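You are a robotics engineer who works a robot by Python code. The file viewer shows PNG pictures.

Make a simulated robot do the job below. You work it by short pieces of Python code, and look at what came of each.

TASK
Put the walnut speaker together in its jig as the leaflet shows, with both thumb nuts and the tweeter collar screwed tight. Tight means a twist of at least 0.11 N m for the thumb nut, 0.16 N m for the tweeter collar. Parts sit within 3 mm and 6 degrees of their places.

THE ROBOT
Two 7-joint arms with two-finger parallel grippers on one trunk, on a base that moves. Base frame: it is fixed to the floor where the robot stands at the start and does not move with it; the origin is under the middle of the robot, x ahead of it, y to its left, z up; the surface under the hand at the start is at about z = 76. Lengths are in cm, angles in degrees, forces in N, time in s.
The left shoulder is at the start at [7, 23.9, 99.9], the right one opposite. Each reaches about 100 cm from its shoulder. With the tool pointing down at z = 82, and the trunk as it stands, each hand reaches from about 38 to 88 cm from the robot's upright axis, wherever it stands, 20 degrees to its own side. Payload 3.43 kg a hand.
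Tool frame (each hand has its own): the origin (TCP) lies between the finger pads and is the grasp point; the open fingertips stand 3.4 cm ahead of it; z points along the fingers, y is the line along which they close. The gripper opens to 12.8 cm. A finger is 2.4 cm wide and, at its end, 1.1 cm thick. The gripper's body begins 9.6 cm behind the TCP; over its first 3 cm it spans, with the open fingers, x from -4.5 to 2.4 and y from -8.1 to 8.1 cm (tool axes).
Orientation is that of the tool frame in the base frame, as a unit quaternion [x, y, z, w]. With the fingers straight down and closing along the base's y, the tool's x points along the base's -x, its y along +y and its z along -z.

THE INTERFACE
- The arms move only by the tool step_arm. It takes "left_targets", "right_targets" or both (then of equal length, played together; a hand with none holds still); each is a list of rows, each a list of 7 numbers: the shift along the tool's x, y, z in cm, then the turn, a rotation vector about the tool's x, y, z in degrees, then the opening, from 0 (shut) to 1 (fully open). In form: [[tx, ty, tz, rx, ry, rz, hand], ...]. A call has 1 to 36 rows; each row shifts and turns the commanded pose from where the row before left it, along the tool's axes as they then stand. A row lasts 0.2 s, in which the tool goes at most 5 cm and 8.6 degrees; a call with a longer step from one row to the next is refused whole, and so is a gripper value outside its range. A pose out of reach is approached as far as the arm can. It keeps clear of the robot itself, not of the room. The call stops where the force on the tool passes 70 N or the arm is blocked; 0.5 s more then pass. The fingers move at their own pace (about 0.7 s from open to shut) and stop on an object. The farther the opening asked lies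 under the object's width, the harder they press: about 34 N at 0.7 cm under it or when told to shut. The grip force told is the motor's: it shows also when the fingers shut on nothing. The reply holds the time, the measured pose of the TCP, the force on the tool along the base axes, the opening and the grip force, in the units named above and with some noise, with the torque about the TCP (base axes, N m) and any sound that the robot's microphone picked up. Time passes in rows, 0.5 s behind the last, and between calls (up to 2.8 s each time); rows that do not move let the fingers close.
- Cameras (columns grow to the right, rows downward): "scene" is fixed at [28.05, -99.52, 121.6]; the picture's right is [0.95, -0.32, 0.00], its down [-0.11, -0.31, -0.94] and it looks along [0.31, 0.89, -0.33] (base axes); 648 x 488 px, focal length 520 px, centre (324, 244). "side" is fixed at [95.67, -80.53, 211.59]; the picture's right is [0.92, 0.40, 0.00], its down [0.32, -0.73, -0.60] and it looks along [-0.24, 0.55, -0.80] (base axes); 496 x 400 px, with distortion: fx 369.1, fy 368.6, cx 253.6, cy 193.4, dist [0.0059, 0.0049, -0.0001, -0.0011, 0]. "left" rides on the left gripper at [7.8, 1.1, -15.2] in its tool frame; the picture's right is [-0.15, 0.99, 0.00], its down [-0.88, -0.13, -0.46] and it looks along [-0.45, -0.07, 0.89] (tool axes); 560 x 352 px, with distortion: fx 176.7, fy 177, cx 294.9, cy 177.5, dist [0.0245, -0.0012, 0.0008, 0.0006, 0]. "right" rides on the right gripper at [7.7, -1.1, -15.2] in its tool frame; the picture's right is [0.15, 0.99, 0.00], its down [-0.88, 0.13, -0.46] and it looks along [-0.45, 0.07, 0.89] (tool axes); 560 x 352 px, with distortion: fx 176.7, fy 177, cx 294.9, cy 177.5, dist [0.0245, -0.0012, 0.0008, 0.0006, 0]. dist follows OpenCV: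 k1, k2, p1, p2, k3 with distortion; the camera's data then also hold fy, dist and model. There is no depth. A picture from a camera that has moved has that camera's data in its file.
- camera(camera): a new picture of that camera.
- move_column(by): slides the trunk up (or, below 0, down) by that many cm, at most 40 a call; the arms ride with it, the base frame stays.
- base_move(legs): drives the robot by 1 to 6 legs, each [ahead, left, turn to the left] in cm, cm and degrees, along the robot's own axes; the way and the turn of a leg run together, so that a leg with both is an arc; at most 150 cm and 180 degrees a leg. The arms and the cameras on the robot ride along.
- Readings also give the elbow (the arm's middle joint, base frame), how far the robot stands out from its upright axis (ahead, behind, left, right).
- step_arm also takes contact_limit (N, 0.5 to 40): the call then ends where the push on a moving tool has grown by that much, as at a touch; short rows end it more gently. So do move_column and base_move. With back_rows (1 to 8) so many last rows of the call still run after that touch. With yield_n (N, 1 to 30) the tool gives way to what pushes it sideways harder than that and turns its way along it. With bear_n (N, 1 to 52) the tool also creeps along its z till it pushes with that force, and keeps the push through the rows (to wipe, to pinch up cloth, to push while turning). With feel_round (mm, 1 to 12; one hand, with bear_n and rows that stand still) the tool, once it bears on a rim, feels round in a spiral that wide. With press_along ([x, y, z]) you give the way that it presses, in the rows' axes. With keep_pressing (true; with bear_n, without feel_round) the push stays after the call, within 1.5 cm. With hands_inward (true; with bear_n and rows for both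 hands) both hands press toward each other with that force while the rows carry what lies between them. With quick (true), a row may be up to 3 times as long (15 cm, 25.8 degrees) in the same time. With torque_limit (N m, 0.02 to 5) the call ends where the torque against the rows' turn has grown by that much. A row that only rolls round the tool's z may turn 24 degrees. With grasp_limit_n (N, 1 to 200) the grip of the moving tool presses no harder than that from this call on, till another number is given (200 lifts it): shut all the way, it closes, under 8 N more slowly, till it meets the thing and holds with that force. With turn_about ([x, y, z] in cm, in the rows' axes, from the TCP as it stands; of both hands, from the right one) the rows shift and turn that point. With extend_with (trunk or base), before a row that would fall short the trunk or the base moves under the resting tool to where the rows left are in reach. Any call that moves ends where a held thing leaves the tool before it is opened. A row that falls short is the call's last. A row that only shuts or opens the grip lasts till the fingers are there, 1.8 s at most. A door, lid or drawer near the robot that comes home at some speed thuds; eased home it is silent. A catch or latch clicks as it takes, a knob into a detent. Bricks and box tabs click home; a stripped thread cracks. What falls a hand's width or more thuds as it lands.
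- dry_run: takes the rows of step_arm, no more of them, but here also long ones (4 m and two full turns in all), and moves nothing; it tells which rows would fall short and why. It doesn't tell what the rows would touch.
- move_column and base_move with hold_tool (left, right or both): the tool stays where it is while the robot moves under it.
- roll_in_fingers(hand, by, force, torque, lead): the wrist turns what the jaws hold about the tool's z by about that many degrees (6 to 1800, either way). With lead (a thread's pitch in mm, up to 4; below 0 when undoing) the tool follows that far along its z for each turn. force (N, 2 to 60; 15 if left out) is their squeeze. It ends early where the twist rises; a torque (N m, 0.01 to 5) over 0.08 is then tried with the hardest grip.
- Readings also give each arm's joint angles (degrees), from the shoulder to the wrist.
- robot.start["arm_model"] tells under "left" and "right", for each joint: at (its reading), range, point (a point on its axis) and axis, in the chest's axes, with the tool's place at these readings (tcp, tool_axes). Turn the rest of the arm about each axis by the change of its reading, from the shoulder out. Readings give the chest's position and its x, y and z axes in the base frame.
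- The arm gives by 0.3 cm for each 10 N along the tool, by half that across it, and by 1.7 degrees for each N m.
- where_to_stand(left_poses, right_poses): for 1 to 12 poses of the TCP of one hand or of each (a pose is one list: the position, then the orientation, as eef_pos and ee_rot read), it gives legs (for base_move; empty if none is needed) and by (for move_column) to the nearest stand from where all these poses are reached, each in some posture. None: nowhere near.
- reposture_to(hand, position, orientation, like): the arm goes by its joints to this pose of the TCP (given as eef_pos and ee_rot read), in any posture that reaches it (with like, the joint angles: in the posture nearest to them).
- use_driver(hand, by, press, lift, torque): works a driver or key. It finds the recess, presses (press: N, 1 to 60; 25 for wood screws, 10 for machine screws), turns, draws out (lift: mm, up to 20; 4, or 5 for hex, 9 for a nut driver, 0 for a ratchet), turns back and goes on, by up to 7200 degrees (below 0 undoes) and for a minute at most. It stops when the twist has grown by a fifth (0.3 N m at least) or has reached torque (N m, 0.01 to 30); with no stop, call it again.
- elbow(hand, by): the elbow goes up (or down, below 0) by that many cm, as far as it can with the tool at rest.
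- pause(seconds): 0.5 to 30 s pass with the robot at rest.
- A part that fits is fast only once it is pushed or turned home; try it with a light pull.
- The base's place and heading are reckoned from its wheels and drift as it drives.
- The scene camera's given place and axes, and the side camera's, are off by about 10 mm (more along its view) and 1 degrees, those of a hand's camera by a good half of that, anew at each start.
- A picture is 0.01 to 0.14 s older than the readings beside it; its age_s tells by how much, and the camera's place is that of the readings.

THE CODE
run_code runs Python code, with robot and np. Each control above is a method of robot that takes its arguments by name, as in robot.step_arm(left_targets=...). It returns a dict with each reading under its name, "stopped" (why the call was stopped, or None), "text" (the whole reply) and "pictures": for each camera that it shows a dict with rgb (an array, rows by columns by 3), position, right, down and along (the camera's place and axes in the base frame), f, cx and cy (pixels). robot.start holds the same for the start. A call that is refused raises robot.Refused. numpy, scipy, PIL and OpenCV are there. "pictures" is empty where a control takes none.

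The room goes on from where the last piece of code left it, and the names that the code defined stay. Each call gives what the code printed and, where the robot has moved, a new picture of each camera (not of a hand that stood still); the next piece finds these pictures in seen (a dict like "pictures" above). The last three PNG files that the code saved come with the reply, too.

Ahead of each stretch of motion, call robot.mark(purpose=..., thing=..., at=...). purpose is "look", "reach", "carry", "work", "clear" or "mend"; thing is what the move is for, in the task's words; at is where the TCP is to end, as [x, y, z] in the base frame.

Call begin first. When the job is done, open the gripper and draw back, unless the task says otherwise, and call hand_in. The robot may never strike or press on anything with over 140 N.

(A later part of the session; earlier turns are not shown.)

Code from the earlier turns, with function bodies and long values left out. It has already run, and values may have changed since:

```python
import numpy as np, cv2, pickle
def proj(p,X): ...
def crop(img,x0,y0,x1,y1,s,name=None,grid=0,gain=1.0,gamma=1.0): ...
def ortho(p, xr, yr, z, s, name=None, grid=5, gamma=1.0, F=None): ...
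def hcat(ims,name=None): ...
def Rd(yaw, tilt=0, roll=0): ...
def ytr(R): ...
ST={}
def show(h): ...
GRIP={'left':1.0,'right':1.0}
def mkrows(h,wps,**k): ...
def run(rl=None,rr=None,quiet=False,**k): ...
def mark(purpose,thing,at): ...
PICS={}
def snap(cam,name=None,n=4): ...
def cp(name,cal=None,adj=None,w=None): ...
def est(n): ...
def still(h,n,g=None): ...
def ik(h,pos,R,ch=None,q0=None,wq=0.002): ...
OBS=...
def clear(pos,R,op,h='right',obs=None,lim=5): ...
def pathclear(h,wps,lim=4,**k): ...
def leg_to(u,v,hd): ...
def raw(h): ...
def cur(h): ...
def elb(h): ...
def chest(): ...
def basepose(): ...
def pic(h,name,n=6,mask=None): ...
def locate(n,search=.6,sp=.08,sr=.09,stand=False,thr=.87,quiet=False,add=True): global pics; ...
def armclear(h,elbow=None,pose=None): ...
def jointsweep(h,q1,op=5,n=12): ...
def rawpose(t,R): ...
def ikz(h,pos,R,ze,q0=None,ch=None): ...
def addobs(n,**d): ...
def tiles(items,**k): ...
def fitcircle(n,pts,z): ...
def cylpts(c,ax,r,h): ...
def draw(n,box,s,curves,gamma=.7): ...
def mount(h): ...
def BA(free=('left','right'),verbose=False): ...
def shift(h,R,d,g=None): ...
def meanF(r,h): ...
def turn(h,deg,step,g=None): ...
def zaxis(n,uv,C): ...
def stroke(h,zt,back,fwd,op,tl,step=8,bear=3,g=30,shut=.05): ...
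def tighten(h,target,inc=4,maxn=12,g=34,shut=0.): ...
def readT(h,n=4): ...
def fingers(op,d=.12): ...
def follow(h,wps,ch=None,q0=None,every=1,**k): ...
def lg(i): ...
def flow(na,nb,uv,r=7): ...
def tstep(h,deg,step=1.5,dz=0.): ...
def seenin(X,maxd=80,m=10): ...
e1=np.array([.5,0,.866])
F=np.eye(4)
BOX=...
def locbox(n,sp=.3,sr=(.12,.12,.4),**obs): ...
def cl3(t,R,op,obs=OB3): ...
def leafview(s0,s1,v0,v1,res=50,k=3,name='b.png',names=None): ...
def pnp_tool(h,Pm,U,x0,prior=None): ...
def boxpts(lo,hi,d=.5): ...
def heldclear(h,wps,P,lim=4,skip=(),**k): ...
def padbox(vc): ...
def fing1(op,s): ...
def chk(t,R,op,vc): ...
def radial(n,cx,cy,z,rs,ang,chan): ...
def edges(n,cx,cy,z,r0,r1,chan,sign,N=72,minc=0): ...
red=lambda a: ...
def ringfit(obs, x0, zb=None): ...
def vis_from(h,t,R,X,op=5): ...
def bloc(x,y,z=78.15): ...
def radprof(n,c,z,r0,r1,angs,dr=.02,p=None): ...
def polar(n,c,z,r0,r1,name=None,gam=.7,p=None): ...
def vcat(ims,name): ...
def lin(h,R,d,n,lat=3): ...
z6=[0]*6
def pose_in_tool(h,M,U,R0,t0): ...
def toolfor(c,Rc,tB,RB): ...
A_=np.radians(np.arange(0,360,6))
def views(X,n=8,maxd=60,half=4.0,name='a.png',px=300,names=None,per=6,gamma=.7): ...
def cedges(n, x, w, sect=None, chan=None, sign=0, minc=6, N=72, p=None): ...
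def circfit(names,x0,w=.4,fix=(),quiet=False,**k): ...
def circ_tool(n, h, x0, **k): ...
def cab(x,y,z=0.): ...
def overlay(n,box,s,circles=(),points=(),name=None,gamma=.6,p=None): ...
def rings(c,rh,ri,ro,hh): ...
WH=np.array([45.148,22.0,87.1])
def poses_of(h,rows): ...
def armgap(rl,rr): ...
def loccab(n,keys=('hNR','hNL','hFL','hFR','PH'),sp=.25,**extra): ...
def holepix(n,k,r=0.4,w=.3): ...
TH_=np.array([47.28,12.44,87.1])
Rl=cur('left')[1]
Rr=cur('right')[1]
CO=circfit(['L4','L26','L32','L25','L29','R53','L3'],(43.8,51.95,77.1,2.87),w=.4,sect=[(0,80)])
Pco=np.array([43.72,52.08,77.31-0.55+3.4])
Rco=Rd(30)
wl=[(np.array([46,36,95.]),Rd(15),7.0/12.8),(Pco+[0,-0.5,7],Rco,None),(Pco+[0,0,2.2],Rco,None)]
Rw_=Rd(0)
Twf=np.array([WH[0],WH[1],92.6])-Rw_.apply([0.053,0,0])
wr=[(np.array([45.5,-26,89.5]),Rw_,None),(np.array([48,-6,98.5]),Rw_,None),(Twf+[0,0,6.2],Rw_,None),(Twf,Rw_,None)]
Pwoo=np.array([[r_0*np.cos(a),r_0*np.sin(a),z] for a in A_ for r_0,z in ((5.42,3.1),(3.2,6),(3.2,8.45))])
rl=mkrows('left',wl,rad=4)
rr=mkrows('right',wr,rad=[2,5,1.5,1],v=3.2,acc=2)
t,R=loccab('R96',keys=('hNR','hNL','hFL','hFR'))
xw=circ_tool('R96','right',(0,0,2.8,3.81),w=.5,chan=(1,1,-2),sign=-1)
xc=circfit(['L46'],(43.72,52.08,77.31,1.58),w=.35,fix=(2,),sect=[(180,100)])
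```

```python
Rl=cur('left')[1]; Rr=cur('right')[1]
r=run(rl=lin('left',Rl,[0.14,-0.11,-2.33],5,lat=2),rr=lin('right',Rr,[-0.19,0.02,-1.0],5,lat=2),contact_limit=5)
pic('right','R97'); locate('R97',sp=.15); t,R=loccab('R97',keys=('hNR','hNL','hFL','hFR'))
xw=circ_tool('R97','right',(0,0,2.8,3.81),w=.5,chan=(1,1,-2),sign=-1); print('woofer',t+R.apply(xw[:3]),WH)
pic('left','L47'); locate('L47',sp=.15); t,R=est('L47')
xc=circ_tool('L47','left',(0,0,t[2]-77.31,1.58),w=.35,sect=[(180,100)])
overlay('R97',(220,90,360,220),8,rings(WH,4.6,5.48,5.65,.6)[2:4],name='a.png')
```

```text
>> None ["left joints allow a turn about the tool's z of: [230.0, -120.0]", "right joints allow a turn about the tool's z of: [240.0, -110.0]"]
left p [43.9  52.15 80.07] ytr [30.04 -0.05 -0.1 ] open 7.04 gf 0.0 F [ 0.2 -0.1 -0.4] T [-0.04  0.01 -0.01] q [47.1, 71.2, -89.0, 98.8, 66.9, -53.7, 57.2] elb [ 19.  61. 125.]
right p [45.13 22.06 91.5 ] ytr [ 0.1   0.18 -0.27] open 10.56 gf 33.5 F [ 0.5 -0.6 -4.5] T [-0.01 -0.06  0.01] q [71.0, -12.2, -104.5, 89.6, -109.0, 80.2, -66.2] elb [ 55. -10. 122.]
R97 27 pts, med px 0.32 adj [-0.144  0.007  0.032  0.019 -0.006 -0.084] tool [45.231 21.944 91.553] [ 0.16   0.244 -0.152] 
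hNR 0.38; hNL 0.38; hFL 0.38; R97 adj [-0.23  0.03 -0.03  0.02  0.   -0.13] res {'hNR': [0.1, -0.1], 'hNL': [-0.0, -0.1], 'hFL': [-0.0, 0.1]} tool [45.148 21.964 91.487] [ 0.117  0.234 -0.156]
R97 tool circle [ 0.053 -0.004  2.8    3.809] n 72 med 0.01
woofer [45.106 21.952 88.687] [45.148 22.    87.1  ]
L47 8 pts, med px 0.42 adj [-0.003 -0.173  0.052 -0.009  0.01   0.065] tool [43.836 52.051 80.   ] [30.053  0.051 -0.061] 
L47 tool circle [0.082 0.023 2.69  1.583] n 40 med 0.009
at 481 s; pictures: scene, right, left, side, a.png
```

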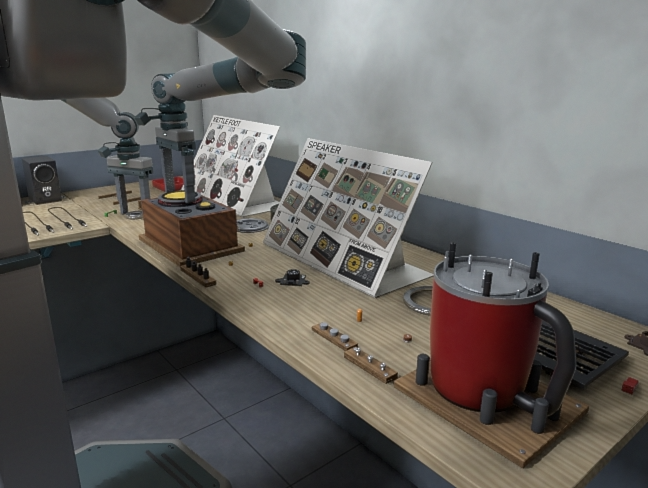

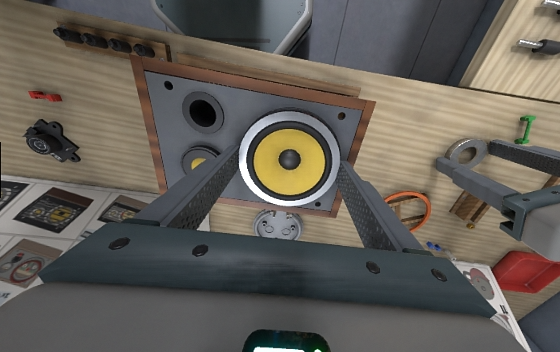

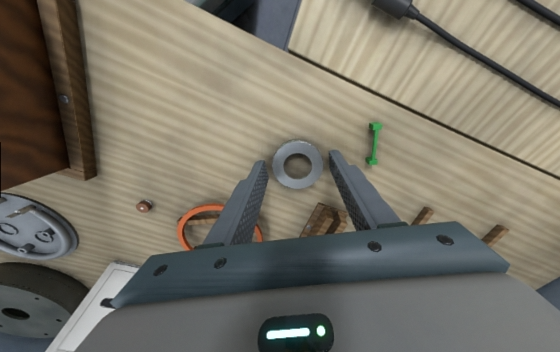

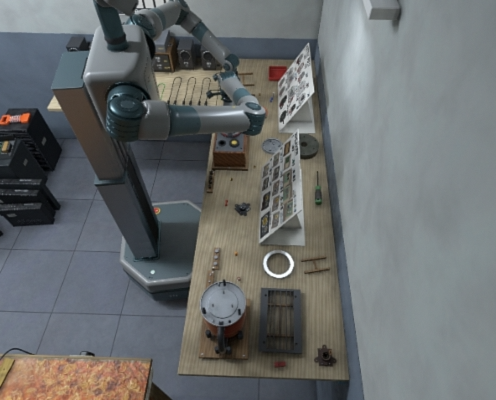

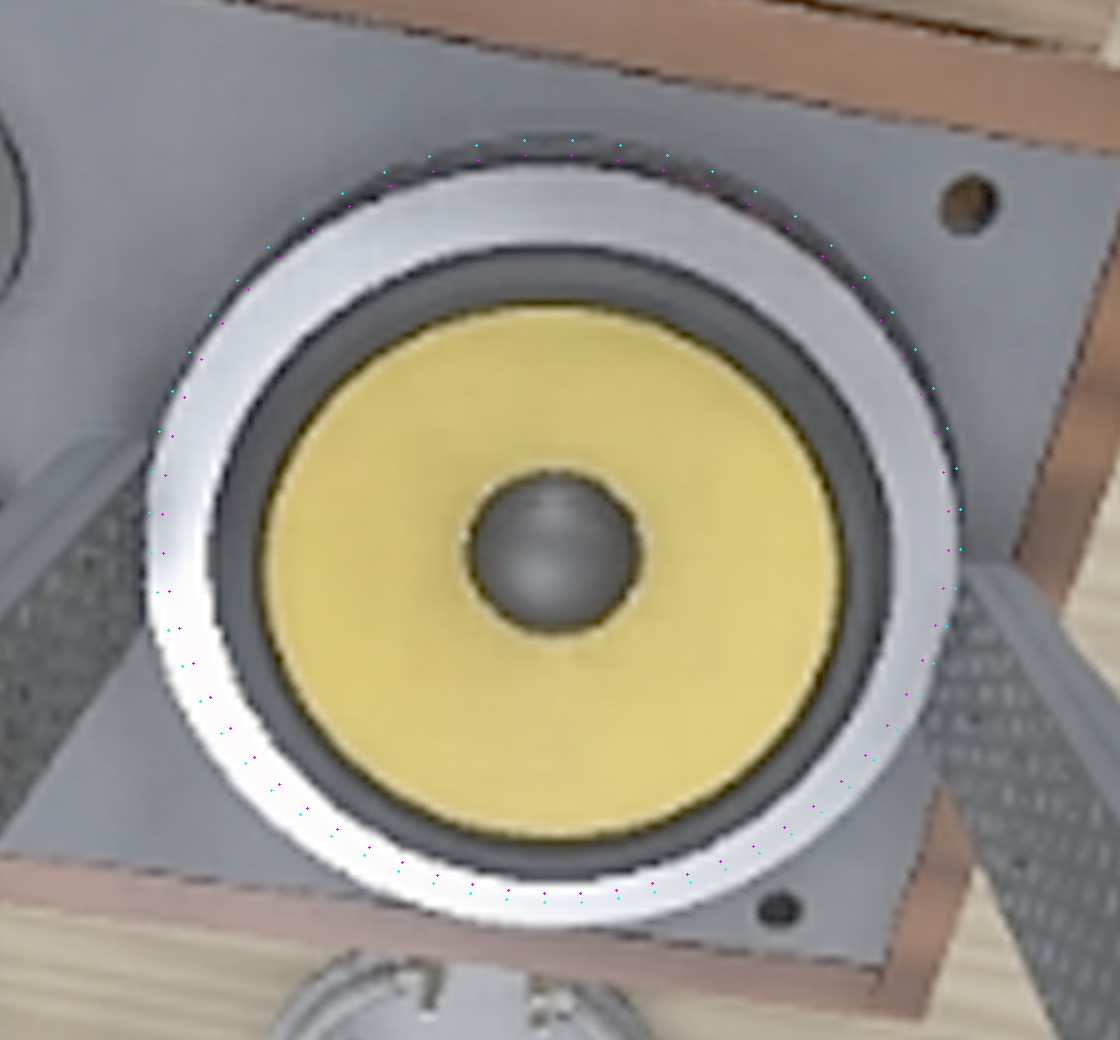

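```python
R=cur('right')[1]; mark('work','woofer',[45.2,22.0,91.1])
r=run(rr=[shift('right',R,np.array([0.04,0.05,-0.05]))]+still('right',3),bear_n=4); print([l for l in r['text'].split('\n') if 'heard' in l or 'mean' in l])
pic('right','R98'); locate('R98',sp=.15); t,R=loccab('R98',keys=('hNR','hNL','hFL','hFR'))
xw=circ_tool('R98','right',(0,0,2.8,3.81),w=.5,chan=(1,1,-2),sign=-1); print('woofer',t+R.apply(xw[:3]),WH)
```

```text
>> None ["right joints allow a turn about the tool's z of: [240.0, -110.0]"]
right p [45.21 21.95 91.09] ytr [0.09 0.13 0.09] open 10.56 gf 33.8 F [ 0.7 -0.4 -1.8] T [0.   0.03 0.01] q [70.7, -12.2, -104.8, 89.2, -109.4, 79.7, -66.4] elb [ 55. -10. 122.]
['left_mean force: [-0.05, -0.04, -0.15]', 'right_mean force: [0.15, -0.15, -3.79]']
R98 25 pts, med px 0.28 adj [-0.107 -0.034  0.041  0.015  0.003 -0.055] tool [45.24  21.968 91.075] [0.144 0.312 0.03 ] 
hNR 0.39; hNL 0.38; hFL 0.38; R98 adj [-0.18 -0.02 -0.04  0.01  0.01 -0.08] res {'hNR': [0.0, -0.0], 'hNL': [-0.0, -0.1], 'hFL': [-0.0, 0.1]} tool [45.169 21.98  90.989] [0.123 0.309 0.021]
R98 tool circle [ 0.052 -0.002  2.8    3.808] n 72 med 0.01
woofer [45.132 21.978 88.189] [45.148 22.    87.1  ]
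at 483 s; pictures: scene, right, side
```

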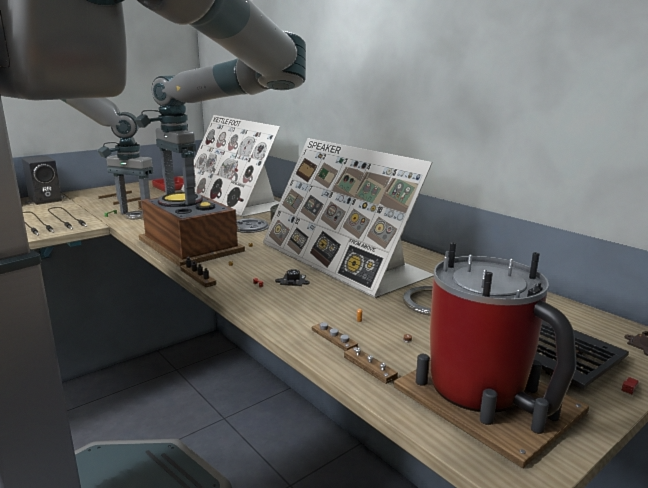

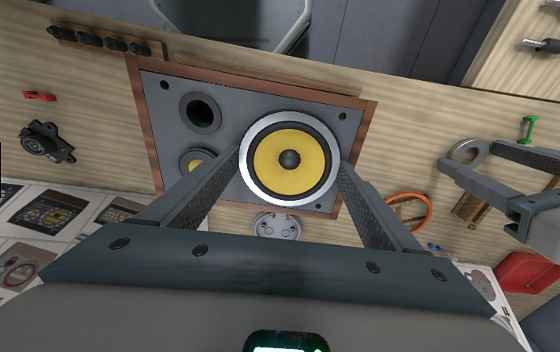

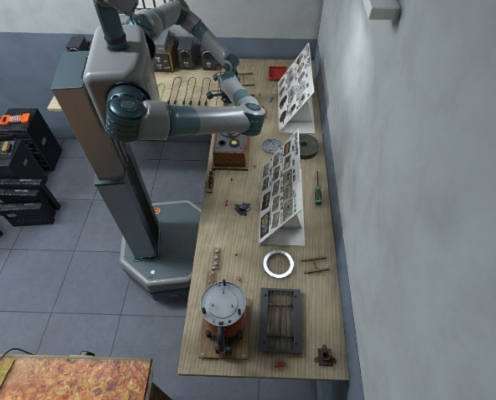

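```python
r=run(rl=[z6+[4.8/12.8]]*2,rr=[z6+[11.5/12.8]]*2); print([l for l in r['text'].split('\n') if 'heard' in l])
pic('right','R99'); locate('R99',sp=.15); t,R=loccab('R99',keys=('hNR','hNL','hFL','hFR'))
for zz in (87.6,87.8,88.0): circfit(['R99'],(WH[0],WH[1],zz,3.81),w=.4,fix=(2,),chan=(1,1,-2),sign=-1)
pic('left','L48'); xc=circ_tool('L48','left',(0,0,2.69,1.58),w=.35,sect=[(180,100)])
crop(PICS['R99']['rgb'],220,90,360,220,8,'a.png',gamma=.7)
```

```text
>> None ["left joints allow a turn about the tool's z of: [230.0, -120.0]", "right joints allow a turn about the tool's z of: [240.0, -110.0]"]
left p [43.92 52.09 80.11] ytr [30.04 -0.15 -0.05] open 5.53 gf 33.3 F [ 0.1 -0.   1.5] T [ 0.01 -0.    0.04] q [47.1, 71.1, -89.0, 98.7, 67.1, -53.8, 57.0] elb [ 19.  61. 125.]
right p [45.03 22.01 90.77] ytr [0.09 0.13 0.09] open 11.51 gf 0.2 F [-0.7  0.4  0.4] T [ 0.04 -0.01 -0.01] q [70.5, -12.2, -104.9, 89.0, -109.5, 79.6, -66.5] elb [ 55. -10. 122.]
[]
R99 26 pts, med px 0.33 adj [-0.211  0.04  -0.057  0.006  0.003 -0.094] tool [45.211 21.953 90.852] [ 0.131  0.219 -0.026] 
hNR 0.38; hNL 0.39; hFL 0.37; R99 adj [-0.3   0.04 -0.12  0.01  0.01 -0.1 ] res {'hNR': [0.0, -0.0], 'hNL': [-0.0, -0.0], 'hFL': [-0.0, 0.1]} tool [45.124 21.958 90.788] [ 0.125  0.208 -0.019]
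[45.216 21.981 87.6    3.846] n 72 med 0.01
[45.131 21.974 87.8    3.803] n 72 med 0.01
[45.047 21.968 88.     3.761] n 72 med 0.009
L48 tool circle [0.082 0.026 2.69  1.582] n 40 med 0.01
at 484 s; pictures: scene, right, left, side, a.png
```

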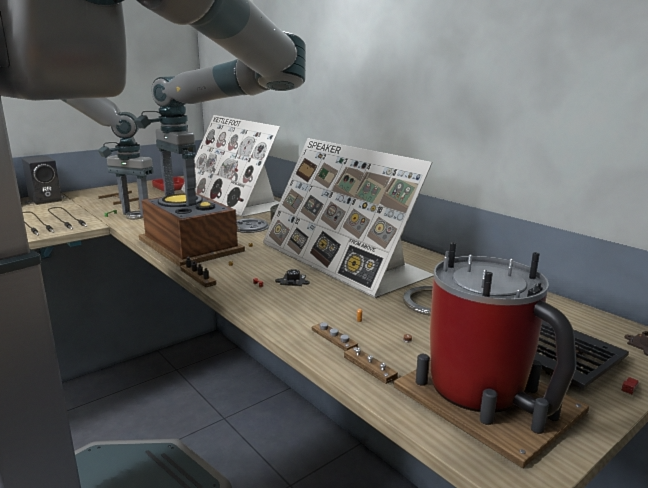

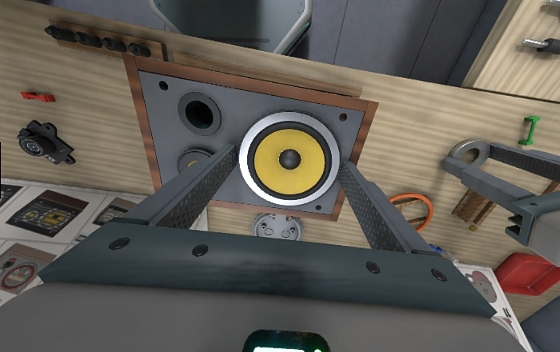

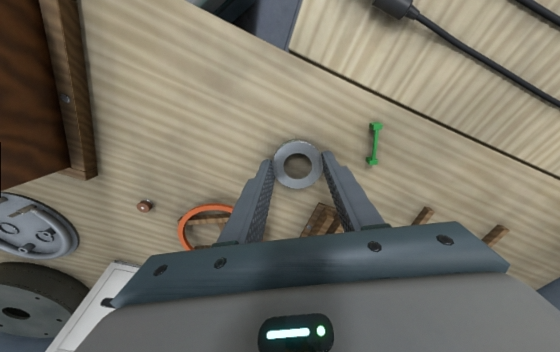

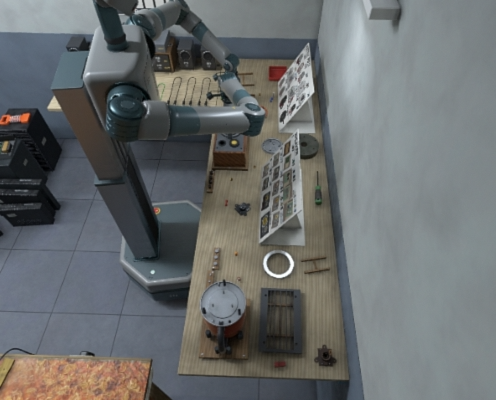

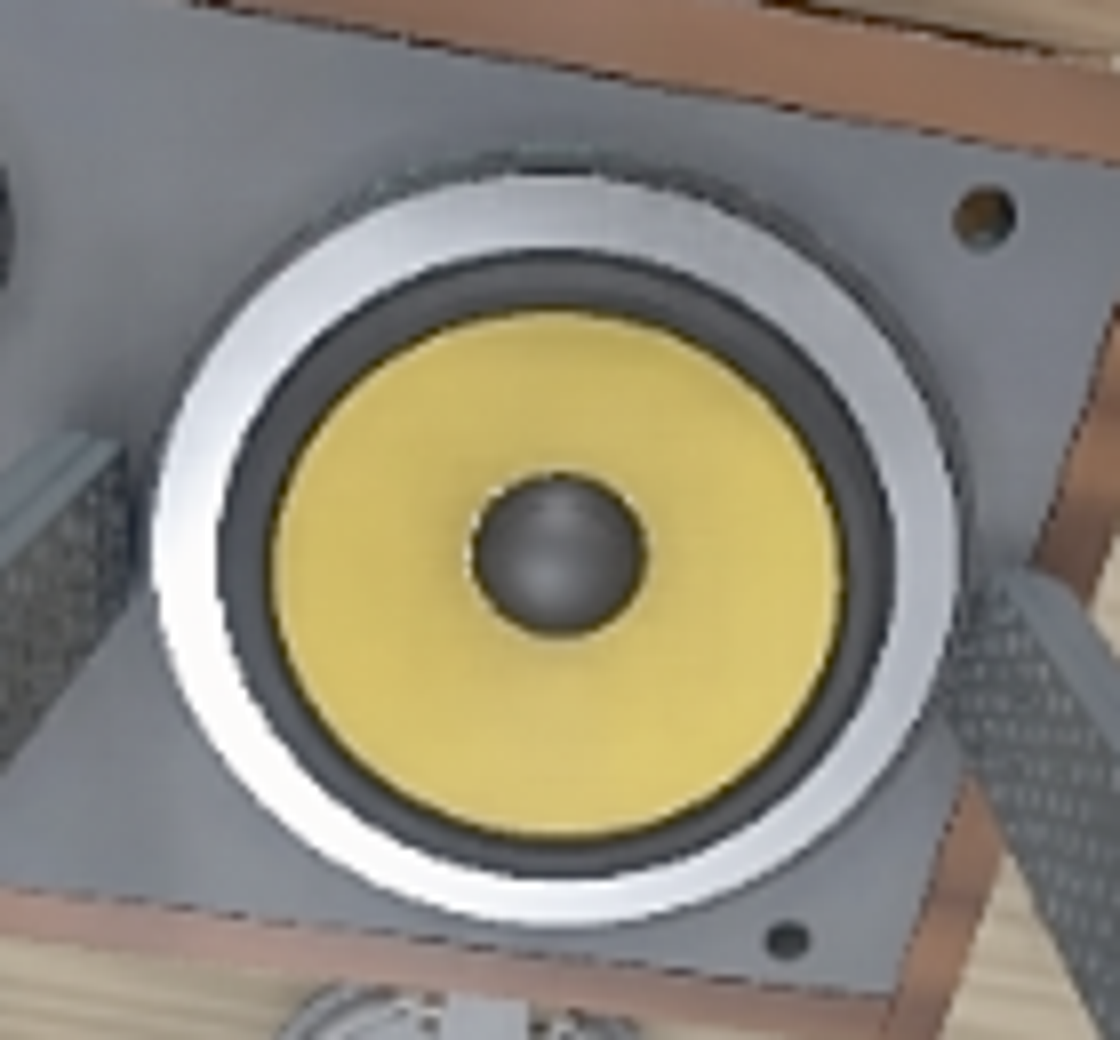

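```python
r=run(rr=[[0,0.03,-0.9,0,0,0,11.5/12.8],z6+[9.6/12.8]],quiet=True); show('right')
r=run(rr=still('right',5),bear_n=12); print([l for l in r['text'].split('\n') if 'heard' in l or 'mean' in l])
pic('right','R100'); locate('R100',sp=.15); t,R=loccab('R100',keys=('hNR','hNL','hFL','hFR'))
circfit(['R100'],(WH[0],WH[1],87.78,3.81),w=.4,fix=(2,),chan=(1,1,-2),sign=-1)
views((67.8,-43.9,76.7),n=6,half=7.5,name='a.png',px=500,per=3)
RG=circfit(['R72','R73','R75','R71','R76','R3'],(67.8,-43.9,77.0,6.1),w=.5,sect=[(0,80)])
RI=circfit(['R72','R73','R75','R71','R76','R3'],(RG[0],RG[1],RG[2],4.85),w=.4,sect=[(180,80)])
```

```text
right p [45.07 22.07 91.85] ytr [ 0.09 -0.    0.  ] open 9.59 gf 0.2 F [-0.2  0.7  0.4] T [-0.01 -0.02 -0.04] q [71.3, -12.1, -104.2, 89.7, -108.7, 80.2, -66.3] elb [ 56. -10. 122.]
>> None ["right joints allow a turn about the tool's z of: [240.0, -110.0]"]
right p [45.22 21.98 91.05] ytr [0.09 0.02 0.11] open 9.57 gf 0.0 F [ 0.6 -0.9 12.8] T [0.06 0.04 0.04] q [70.7, -12.3, -104.7, 88.7, -109.1, 79.7, -66.9] elb [ 55. -10. 122.]
['left_mean force: [0.03, -0.08, 0.87]', 'right_mean force: [0.23, -0.36, 7.1]']
R100 28 pts, med px 0.29 adj [-0.104 -0.05  -0.093  0.012 -0.002 -0.086] tool [45.344 22.04  91.155] [ 0.143  0.134 -0.02 ] 
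hNR 0.38; hNL 0.39; hFL 0.38; R100 adj [-0.18 -0.05 -0.16  0.01  0.01 -0.13] res {'hNR': [0.1, -0.0], 'hNL': [-0.0, -0.1], 'hFL': [-0.0, 0.1]} tool [45.268 22.034 91.089] [ 0.102  0.126 -0.025]
[45.144 21.982 87.78   3.809] n 72 med 0.009
[ 67.837 -43.821  77.225   5.938] n 99 med 0.029
[ 67.812 -43.83   77.132   4.791] n 137 med 0.029
at 486 s; pictures: scene, right, side, a.png
```

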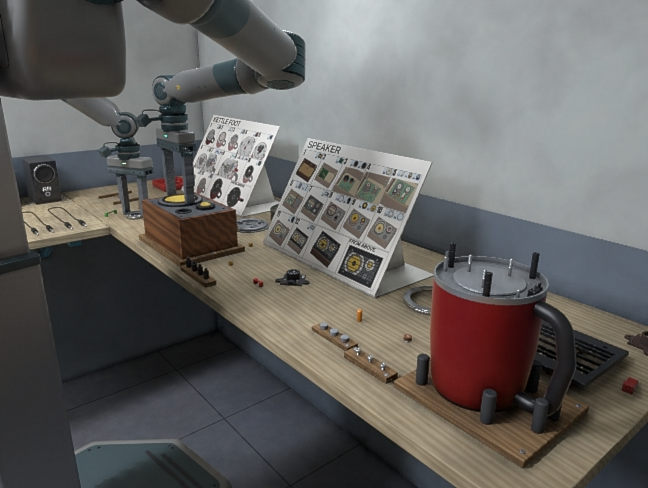

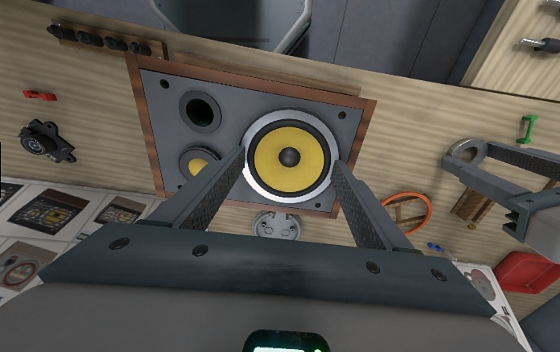

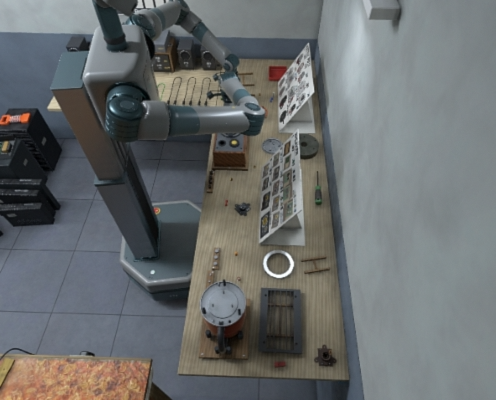

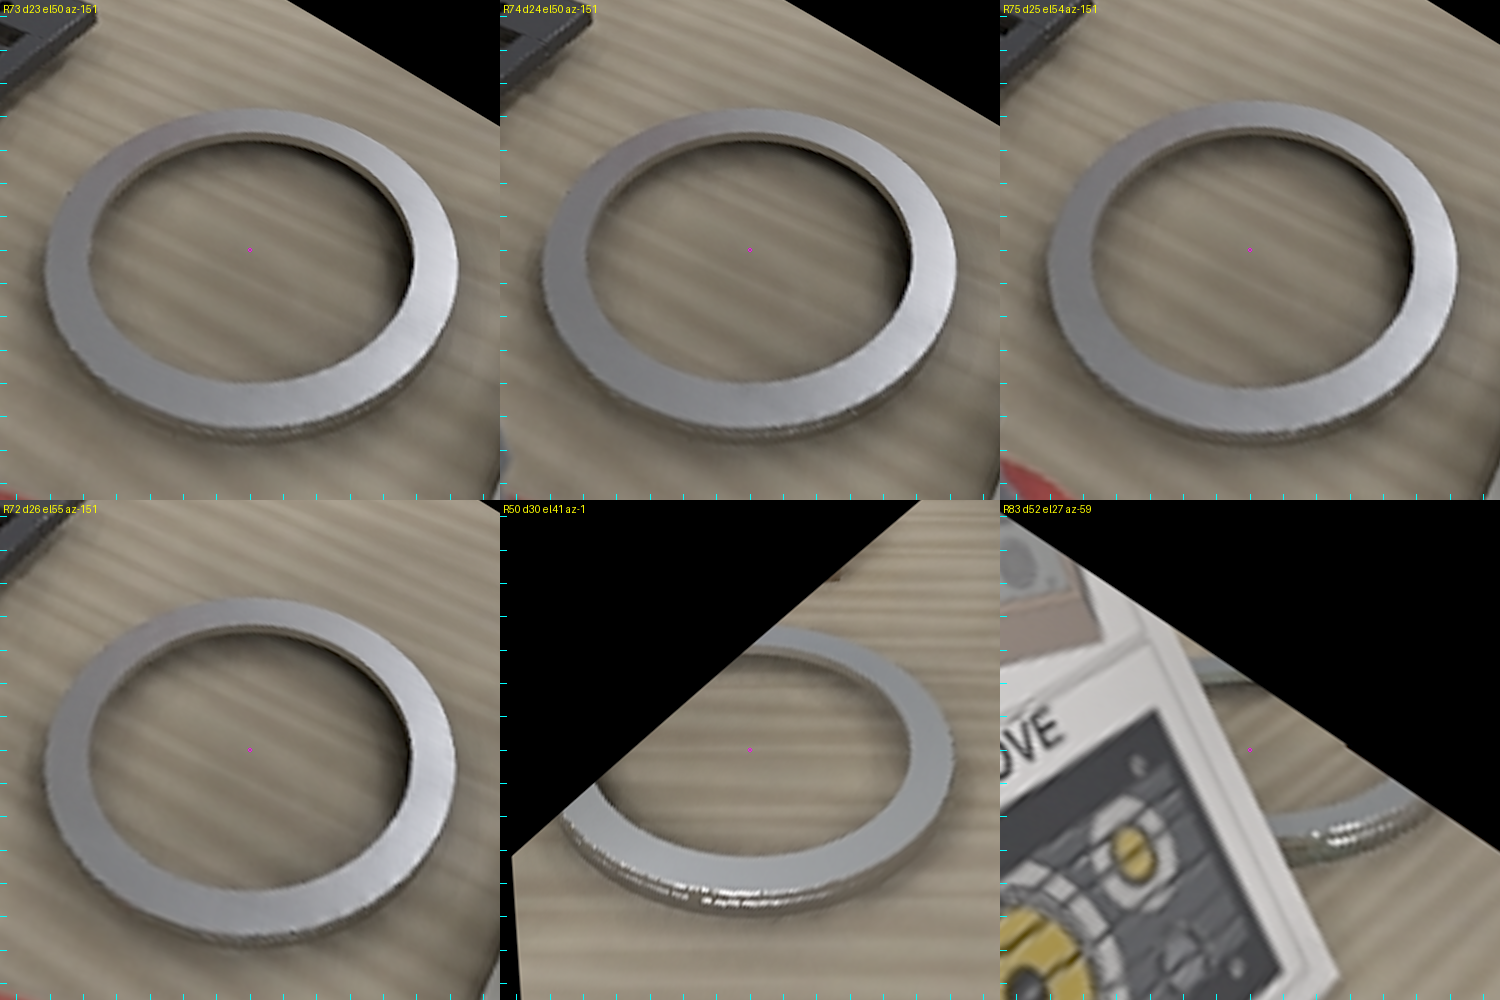

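```python
Prg=np.array([67.82,-43.83,77.08-0.65+3.4])
for y in (0,-15,-30,-45,-60,-75,-90):
    q=ik('right',Prg,Rd(y)); print(y,clear(Prg,Rd(y),12.8,h='right'),q[0].round(0),round(q[1],2))
X10=F[:3,3]+13*e1+[0,-31,0]
print(seenin(X10,70))
hcat([ortho(cp(n),(7.5,19),(-36,-26),0,60,grid=0,F=F) for d,n in seenin(X10,70)[:3]],'a.png')
```

```text
0 {'table': (0.5, 'finger'), 'leafS': (0.1, 'finger'), 'grille': (4.2, 'finger')} [  66.   58. -108.   84. -101.   51. -139.] 0.0
-15 {'table': (0.5, 'finger'), 'leafS': (0.5, 'finger'), 'grille': (4.1, 'finger')} [  66.   58. -107.   84. -102.   52. -124.] 0.0
-30 {'table': (0.5, 'finger'), 'leafS': (0.7, 'body'), 'grille': (4.6, 'finger')} [  65.   58. -106.   84. -102.   52. -110.] 0.0
-45 {'table': (0.5, 'finger'), 'leafS': (1.5, 'body')} [  64.   58. -105.   84. -102.   53.  -95.] 0.0
-60 {'table': (0.5, 'finger'), 'leafS': (3.2, 'body')} [  63.   58. -103.   84. -103.   53.  -80.] 0.0
-75 {'table': (0.5, 'finger'), 'leafS': (4.1, 'cam')} [  62.   58. -102.   84. -103.   54.  -65.] 0.0
-90 {'table': (0.5, 'finger'), 'leafS': (2.1, 'cam')} [  62.   58. -101.   84. -104.   54.  -50.] 0.0
[(24, 'R71'), (44, 'R6'), (55, 'L43'), (55, 'L44'), (55, 'L45'), (56, 'L41'), (56, 'L42'), (58, 'L28'), (58, 'R69'), (58, 'R70'), (59, 'R66'), (59, 'R67'), (59, 'R68'), (59, 'R85'), (59, 'R86'), (61, 'L27'), (67, 'L10')]
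at 486 s; pictures: a.png
```

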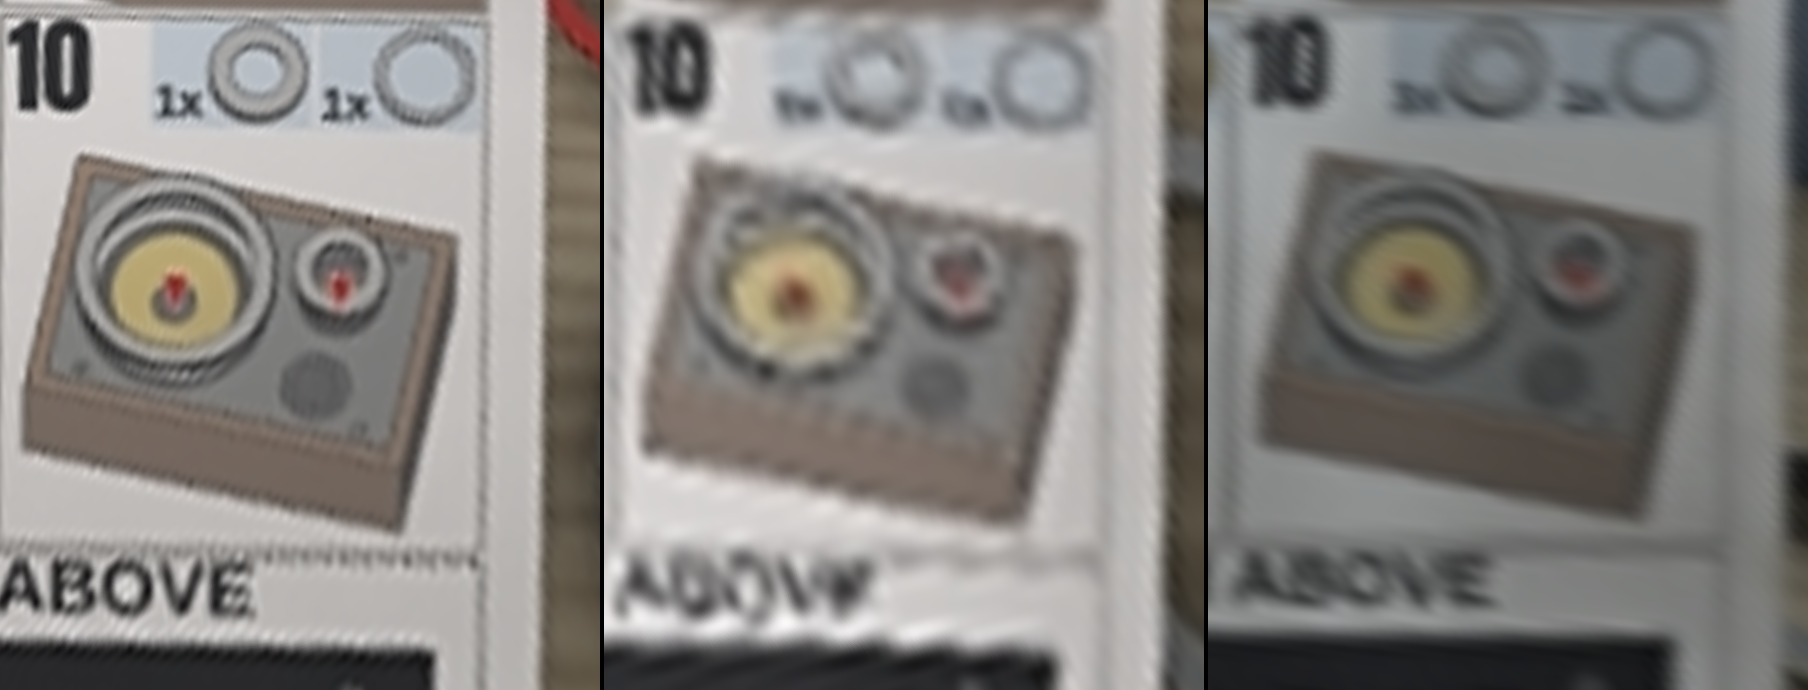

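```python
t,R=cur('left'); t2,R2=cur('right'); Rrg=Rd(-70)
wr=[(t2+[0,0,4],R2,None),(np.array([52,-12,96.]),Rd(-20),11/12.8),(np.array([58,-42,92.]),Rd(-65),1.0),(Prg+[-0.5,-0.3,6],Rrg,None),(Prg+[0,0,2.2],Rrg,None)]
Rc_=Rd(75); Tco=np.array([TH_[0],TH_[1],92.6])-Rc_.apply([0.082,0.026,0])
wl=[(t+[0,0,6],R,None),(np.array([45,40,96.]),Rd(45),None),(Tco+[0,1,3.5],Rc_,None),(Tco,Rc_,None)]
Pcol=np.array([[2.85*np.cos(a),2.85*np.sin(a),4.0] for a in A_])
print(pathclear('right',wr,rad=4),pathclear('left',wl,rad=[3,6,2,1]),heldclear('left',wl,Pcol,rad=[3,6,2,1]))
follow('right',wr,rad=4,every=5); follow('left',wl,rad=[3,6,2,1],every=4)
rr=mkrows('right',wr,rad=4); rl=still('left',2)+mkrows('left',wl,rad=[3,6,2,1]); print(len(rl),len(rr),armgap(rl,rr))
```

```text
{'cab': (1.4, 'finger', [45.0, 22.0, 92.0]), 'leafS': (2.0, 'finger', [58.0, -40.0, 92.0]), 'table': (2.7, 'finger', [68.0, -44.0, 82.0])} {'table': (1.3, 'finger', [44.0, 52.0, 81.0]), 'cab': (2.2, 'finger', [47.0, 13.0, 93.0])} {'table': (0.7, [44.0, 52.0, 81.0]), 'cab': (2.1, [47.0, 13.0, 93.0])}
0 [45. 22. 92.] [  72.  -12. -104.   89. -108.   80.  -67.] e0.0 [ 55. -10. 123.] {}
5 [49.  4. 96.] [  75.   12. -103.  116. -110.   82.  -55.] e0.0 [ 60. -27. 125.] {}
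10 [ 53. -16.  96.] [  76.   41. -105.  129. -114.   78.  -55.] e0.0 [ 55. -48. 127.] {}
15 [ 57. -35.  93.] [  74.   67. -106.  122. -112.   68.  -57.] e0.0 [ 42. -62. 130.] {}
20 [ 68. -44.  83.] [  68.   61. -105.   89. -102.   56.  -69.] e0.0 [ 45. -60. 127.] {}
21 [ 68. -44.  82.] [  67.   60. -105.   87. -102.   54.  -69.] e0.0 [ 45. -59. 126.] {'leafS': 7.7}
0 [44. 52. 81.] [ 48.  72. -89.  99.  68. -55.  56.] e0.0 [ 18.  61. 125.] {}
4 [45. 43. 93.] [ 56.  74. -83. 120.  68. -73.  83.] e0.0 [ 19.  62. 128.] {}
8 [46. 28. 96.] [ 58.  56. -82. 131.  65. -87. 124.] e0.0 [ 29.  57. 123.] {}
12 [47. 13. 94.] [ 55.  34. -82. 127.  59. -97. 156.] e0.0 [ 39.  46. 115.] {}
13 [47. 13. 93.] [ 54.  34. -83. 126.  58. -96. 156.] e0.0 [ 39.  45. 115.] {}
16 22 (np.float64(15.4), 0, 22)
at 486 s; pictures: none, as the robot has not moved
```

```python
mark('carry','tweeter collar',Tco-[0,0,1.3])
r=run(rl=rl,rr=rr)
pic('left','L49'); locate('L49',sp=.15); t,R=loccab('L49',keys=('hNR','hNL','hFL','hFR'))
xc=circ_tool('L49','left',(0.08,0,2.69,1.58),w=.3,sect=[(180,100)]); cb=t+R.apply([xc[0],xc[1],4.0]); print('collar bottom',cb,TH_)
pic('right','R101'); locate('R101',sp=.15)
xr=circfit(['R101'],(67.82,-43.83,77.1,4.8),w=.5,fix=(2,),sect=[(180,90)])
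hcat([overlay('L49',(250,115,345,200),9,[(*cb,2.85),(TH_[0],TH_[1],87.78,2.42)]),overlay('R101',(220,95,360,215),7,[xr,(*xr[:3],6.0)])],'a.png')
```

```text
>> None ["left joints allow a turn about the tool's z of: [360.0, -30.0]", "right joints allow a turn about the tool's z of: [240.0, -100.0]"]
left p [47.61 12.33 92.5 ] ytr [74.84  0.41  0.06] open 5.53 gf 33.6 F [ 0.6 -0.1 -0.1] T [-0.01 -0.02 -0.03] q [53.9, 33.4, -83.4, 126.1, 57.3, -96.3, 156.0] elb [ 39.  45. 115.]
right p [ 67.46 -43.92  81.95] ytr [-70.22   0.15  -0.06] open 12.58 gf 0.1 F [-0.4  0.1  0.5] T [-0.01 -0.01  0.02] q [66.7, 60.5, -105.7, 88.8, -103.4, 54.2, -67.4] elb [ 45. -60. 126.]
L49 33 pts, med px 0.26 adj [ 0.102 -0.154  0.079 -0.027  0.009  0.031] tool [47.534 12.407 92.586] [74.841  0.43   0.08 ] 
hNR 0.37; hFR 0.36; L49 adj [ 0.09 -0.08 -0.04 -0.01 -0.01 -0.03] res {'hNR': [-0.0, 0.0], 'hFR': [-0.0, -0.0]} tool [47.529 12.485 92.468] [74.782  0.453  0.069]
L49 tool circle [0.132 0.044 2.69  1.547] n 40 med 0.009
collar bottom [47.456 12.401 88.468] [47.28 12.44 87.1 ]
R101 few matches 0
R101 0 pts, med px -1.00 adj None tool [ 67.503 -44.077  82.03 ] [-70.06    0.225  -0.024] 
[ 67.811 -43.874  77.1     4.782] n 36 med 0.011
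at 491 s; pictures: scene, right, left, side, a.png
```

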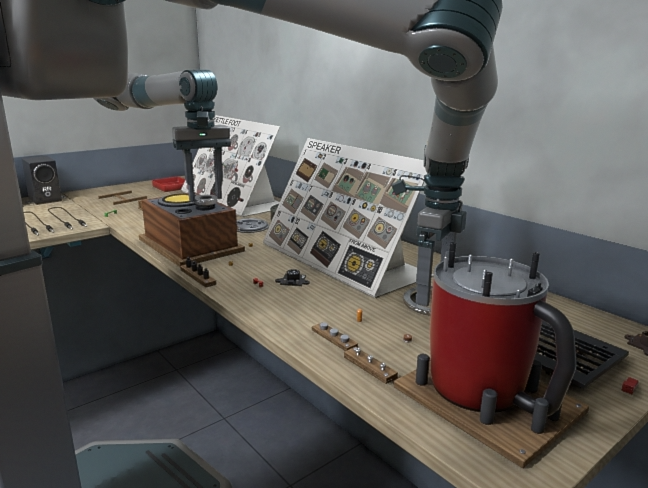

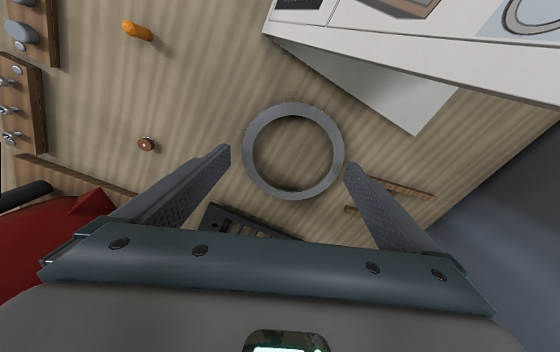

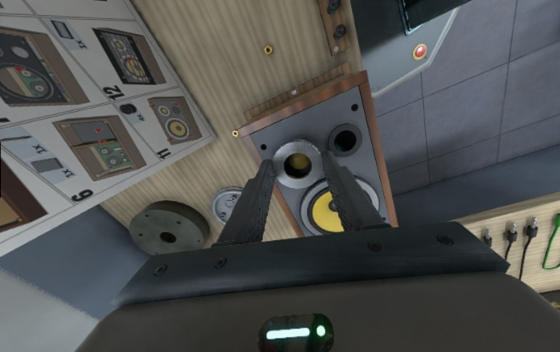

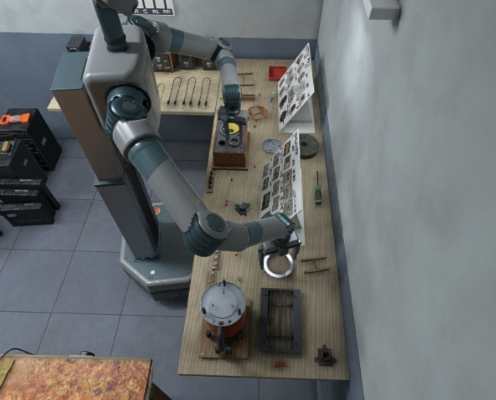

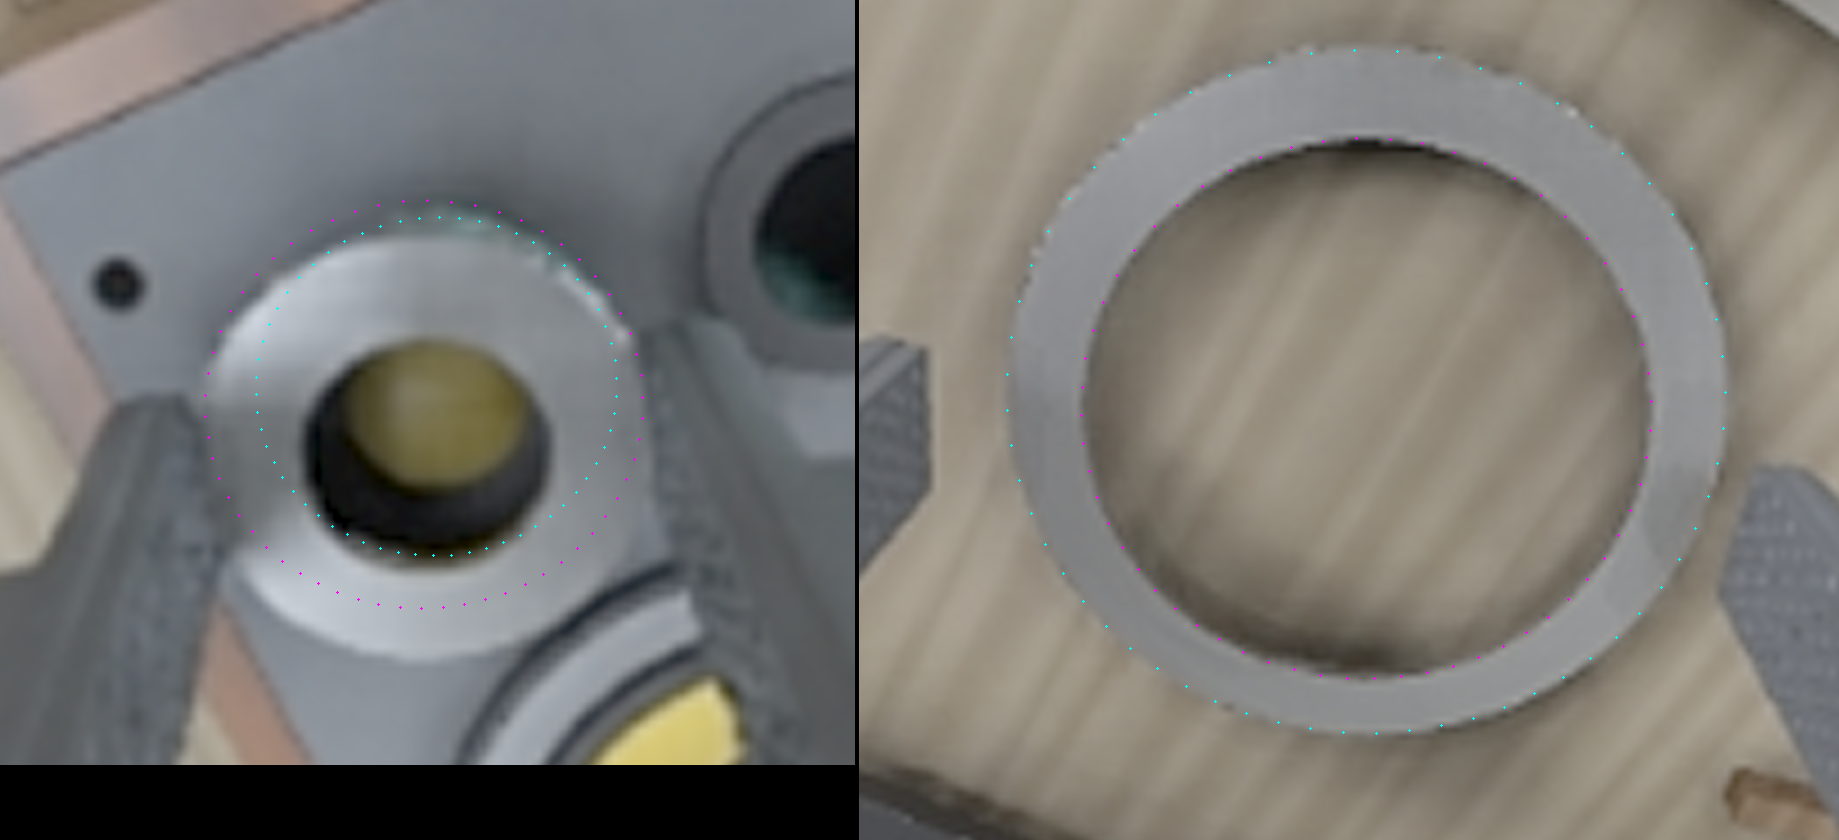

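```python
xc=circ_tool('L49','left',(0.1,0,2.69,1.58),w=.3,chan=(.33,.33,.33),sign=1)
xc8=circ_tool('L48','left',(0.1,0,2.69,1.58),w=.3,chan=(.33,.33,.33),sign=1,minc=2)
xo=circ_tool('L49','left',(0.1,0,2.69,2.8),w=.3,sect=[(0,50),(180,50)],chan=(.33,.33,.33),sign=-1,minc=2)
BOX['PT']=np.array([41.49,12.635,87.3])
xp=circfit(['L49'],(*BOX['PT'],1.286),w=.3,fix=(2,),chan=(.33,.33,.33),sign=1)
tiles([('L49',proj(cp('L49'),BOX[k])) for k in ['boxNR','boxFR','hNR','hFR']],s=14,r=9,per=5,name='a.png')
print(proj(cp('L49'),xp[:3]))
```

```text
L49 tool circle [0.11  0.032 2.69  1.56 ] n 72 med 0.01
L48 tool circle [0.089 0.028 2.69  1.577] n 72 med 0.009
L49 tool circle [0.118 0.093 2.69  2.857] n 37 med 0.029
[41.475 12.71  87.3    1.273] n 55 med 0.009
[344.689 140.775]
at 491 s; pictures: a.png
```

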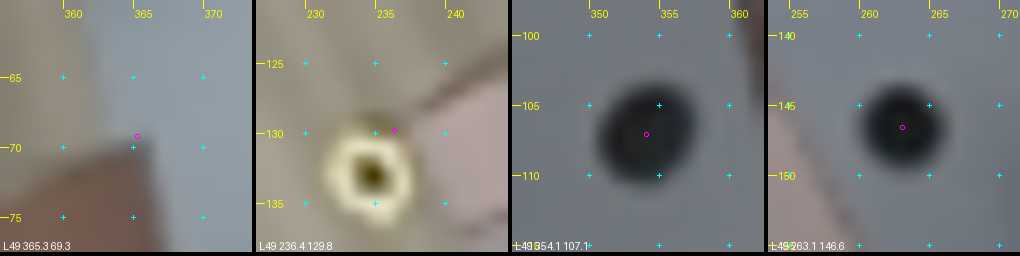

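```python
t,R=loccab('L49',keys=('hNR','hFR'),PT=(344.7,140.8),boxNR=(366.1,69.3),boxFR=(236.5,129.8))
COL=np.array([0.10,0.03,4.0]); Rg_=Rd(ytr(R)[0]); tg=np.array([TH_[0],TH_[1],88.0])-Rg_.apply(COL)
d=tg-t; dR=(R.inv()*Rg_).as_rotvec(degrees=True); print(d,dR,GRIP,rr[-3:])
Rl=cur('left')[1]; rl=lin('left',Rl,d*[.9,.9,1],3,lat=2); rl[0][3:6]=list(map(float,dR))
GRIP['right']=1.0; t2,_=est('R101'); d2=np.array([67.81,-43.87,81.0])-t2; rr=lin('right',cur('right')[1],d2*[.9,.9,1],3,lat=2)
r=run(rl=rl,rr=rr)
pic('left','L50'); locate('L50',sp=.15)
xp=circfit(['L50'],(*BOX['PT'],1.286),w=.3,fix=(2,),chan=(.33,.33,.33),sign=1)
t,R=loccab('L50',keys=('hNR','hFR'),PT=tuple(proj(cp('L50'),xp[:3]))); print('collar bottom',t+R.apply(COL),TH_)
pic('right','R102'); t2,R2=est('R102'); xr=circ_tool('R102','right',(0,0,t2[2]-77.1,4.79),w=.5,sect=[(180,90)])
```

```text
hNR 0.37; hFR 0.36; L49 adj [ 0.11 -0.09 -0.11 -0.01 -0.02  0.1 ] res {'hNR': [0.4, 0.2], 'hFR': [0.0, 0.1], 'PT': [-0.0, -0.3], 'boxNR': [-0.2, 0.0], 'boxFR': [-0.1, -0.0]} tool [47.541 12.484 92.402] [74.908  0.455  0.057]
[-0.206  0.045 -0.402] [0.057 0.455 0.   ] {'left': 0.37499999999999994, 'right': 1.0} [[-1.8845705564251996, 2.680919332472453, 2.277177461971434, 0.0, 0.0, 1.8654162426553884, 1.0], [-0.8388334427519227, 1.7081096024787326, 3.3621035232565077, 0.0, 0.0, 0.6915769846929098, 1.0], [0.03840704956935351, 0.19825661869983452, 1.31604865731984, 0.0, 0.0, 0.0, 1.0]]
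>> None ["left joints allow a turn about the tool's z of: [360.0, -30.0]", "right joints allow a turn about the tool's z of: [240.0, -100.0]"]
left p [47.33 12.5  92.15] ytr [74.93 -0.33 -0.14] open 5.53 gf 33.2 F [ 0.6 -0.6 -0.4] T [0.01 0.01 0.01] q [53.2, 33.9, -83.4, 126.3, 56.8, -95.4, 155.6] elb [ 39.  45. 115.]
right p [ 67.85 -43.67  80.94] ytr [-70.22   0.15  -0.06] open 12.58 gf 0.0 F [-0.7  0.5 -0.4] T [-0.01  0.01 -0.02] q [65.7, 59.2, -105.6, 86.9, -103.2, 53.4, -67.8] elb [ 46. -59. 125.]
L50 33 pts, med px 0.27 adj [ 0.186 -0.058  0.064 -0.009 -0.001  0.036] tool [47.247 12.435 92.209] [74.854 -0.197 -0.085] 
[41.449 12.66  87.3    1.284] n 49 med 0.009
hNR 0.38; hFR 0.36; L50 adj [ 0.19  0.02 -0.1  -0.01 -0.02  0.05] res {'hNR': [0.1, 0.2], 'hFR': [-0.0, 0.1], 'PT': [-0.2, -0.3]} tool [47.257 12.517 92.046] [74.864 -0.188 -0.103]
collar bottom [47.206 12.414 88.046] [47.28 12.44 87.1 ]
R102 tool circle [-0.061 -0.046  3.907  4.815] n 36 med 0.01
at 492 s; pictures: scene, right, left, side
```

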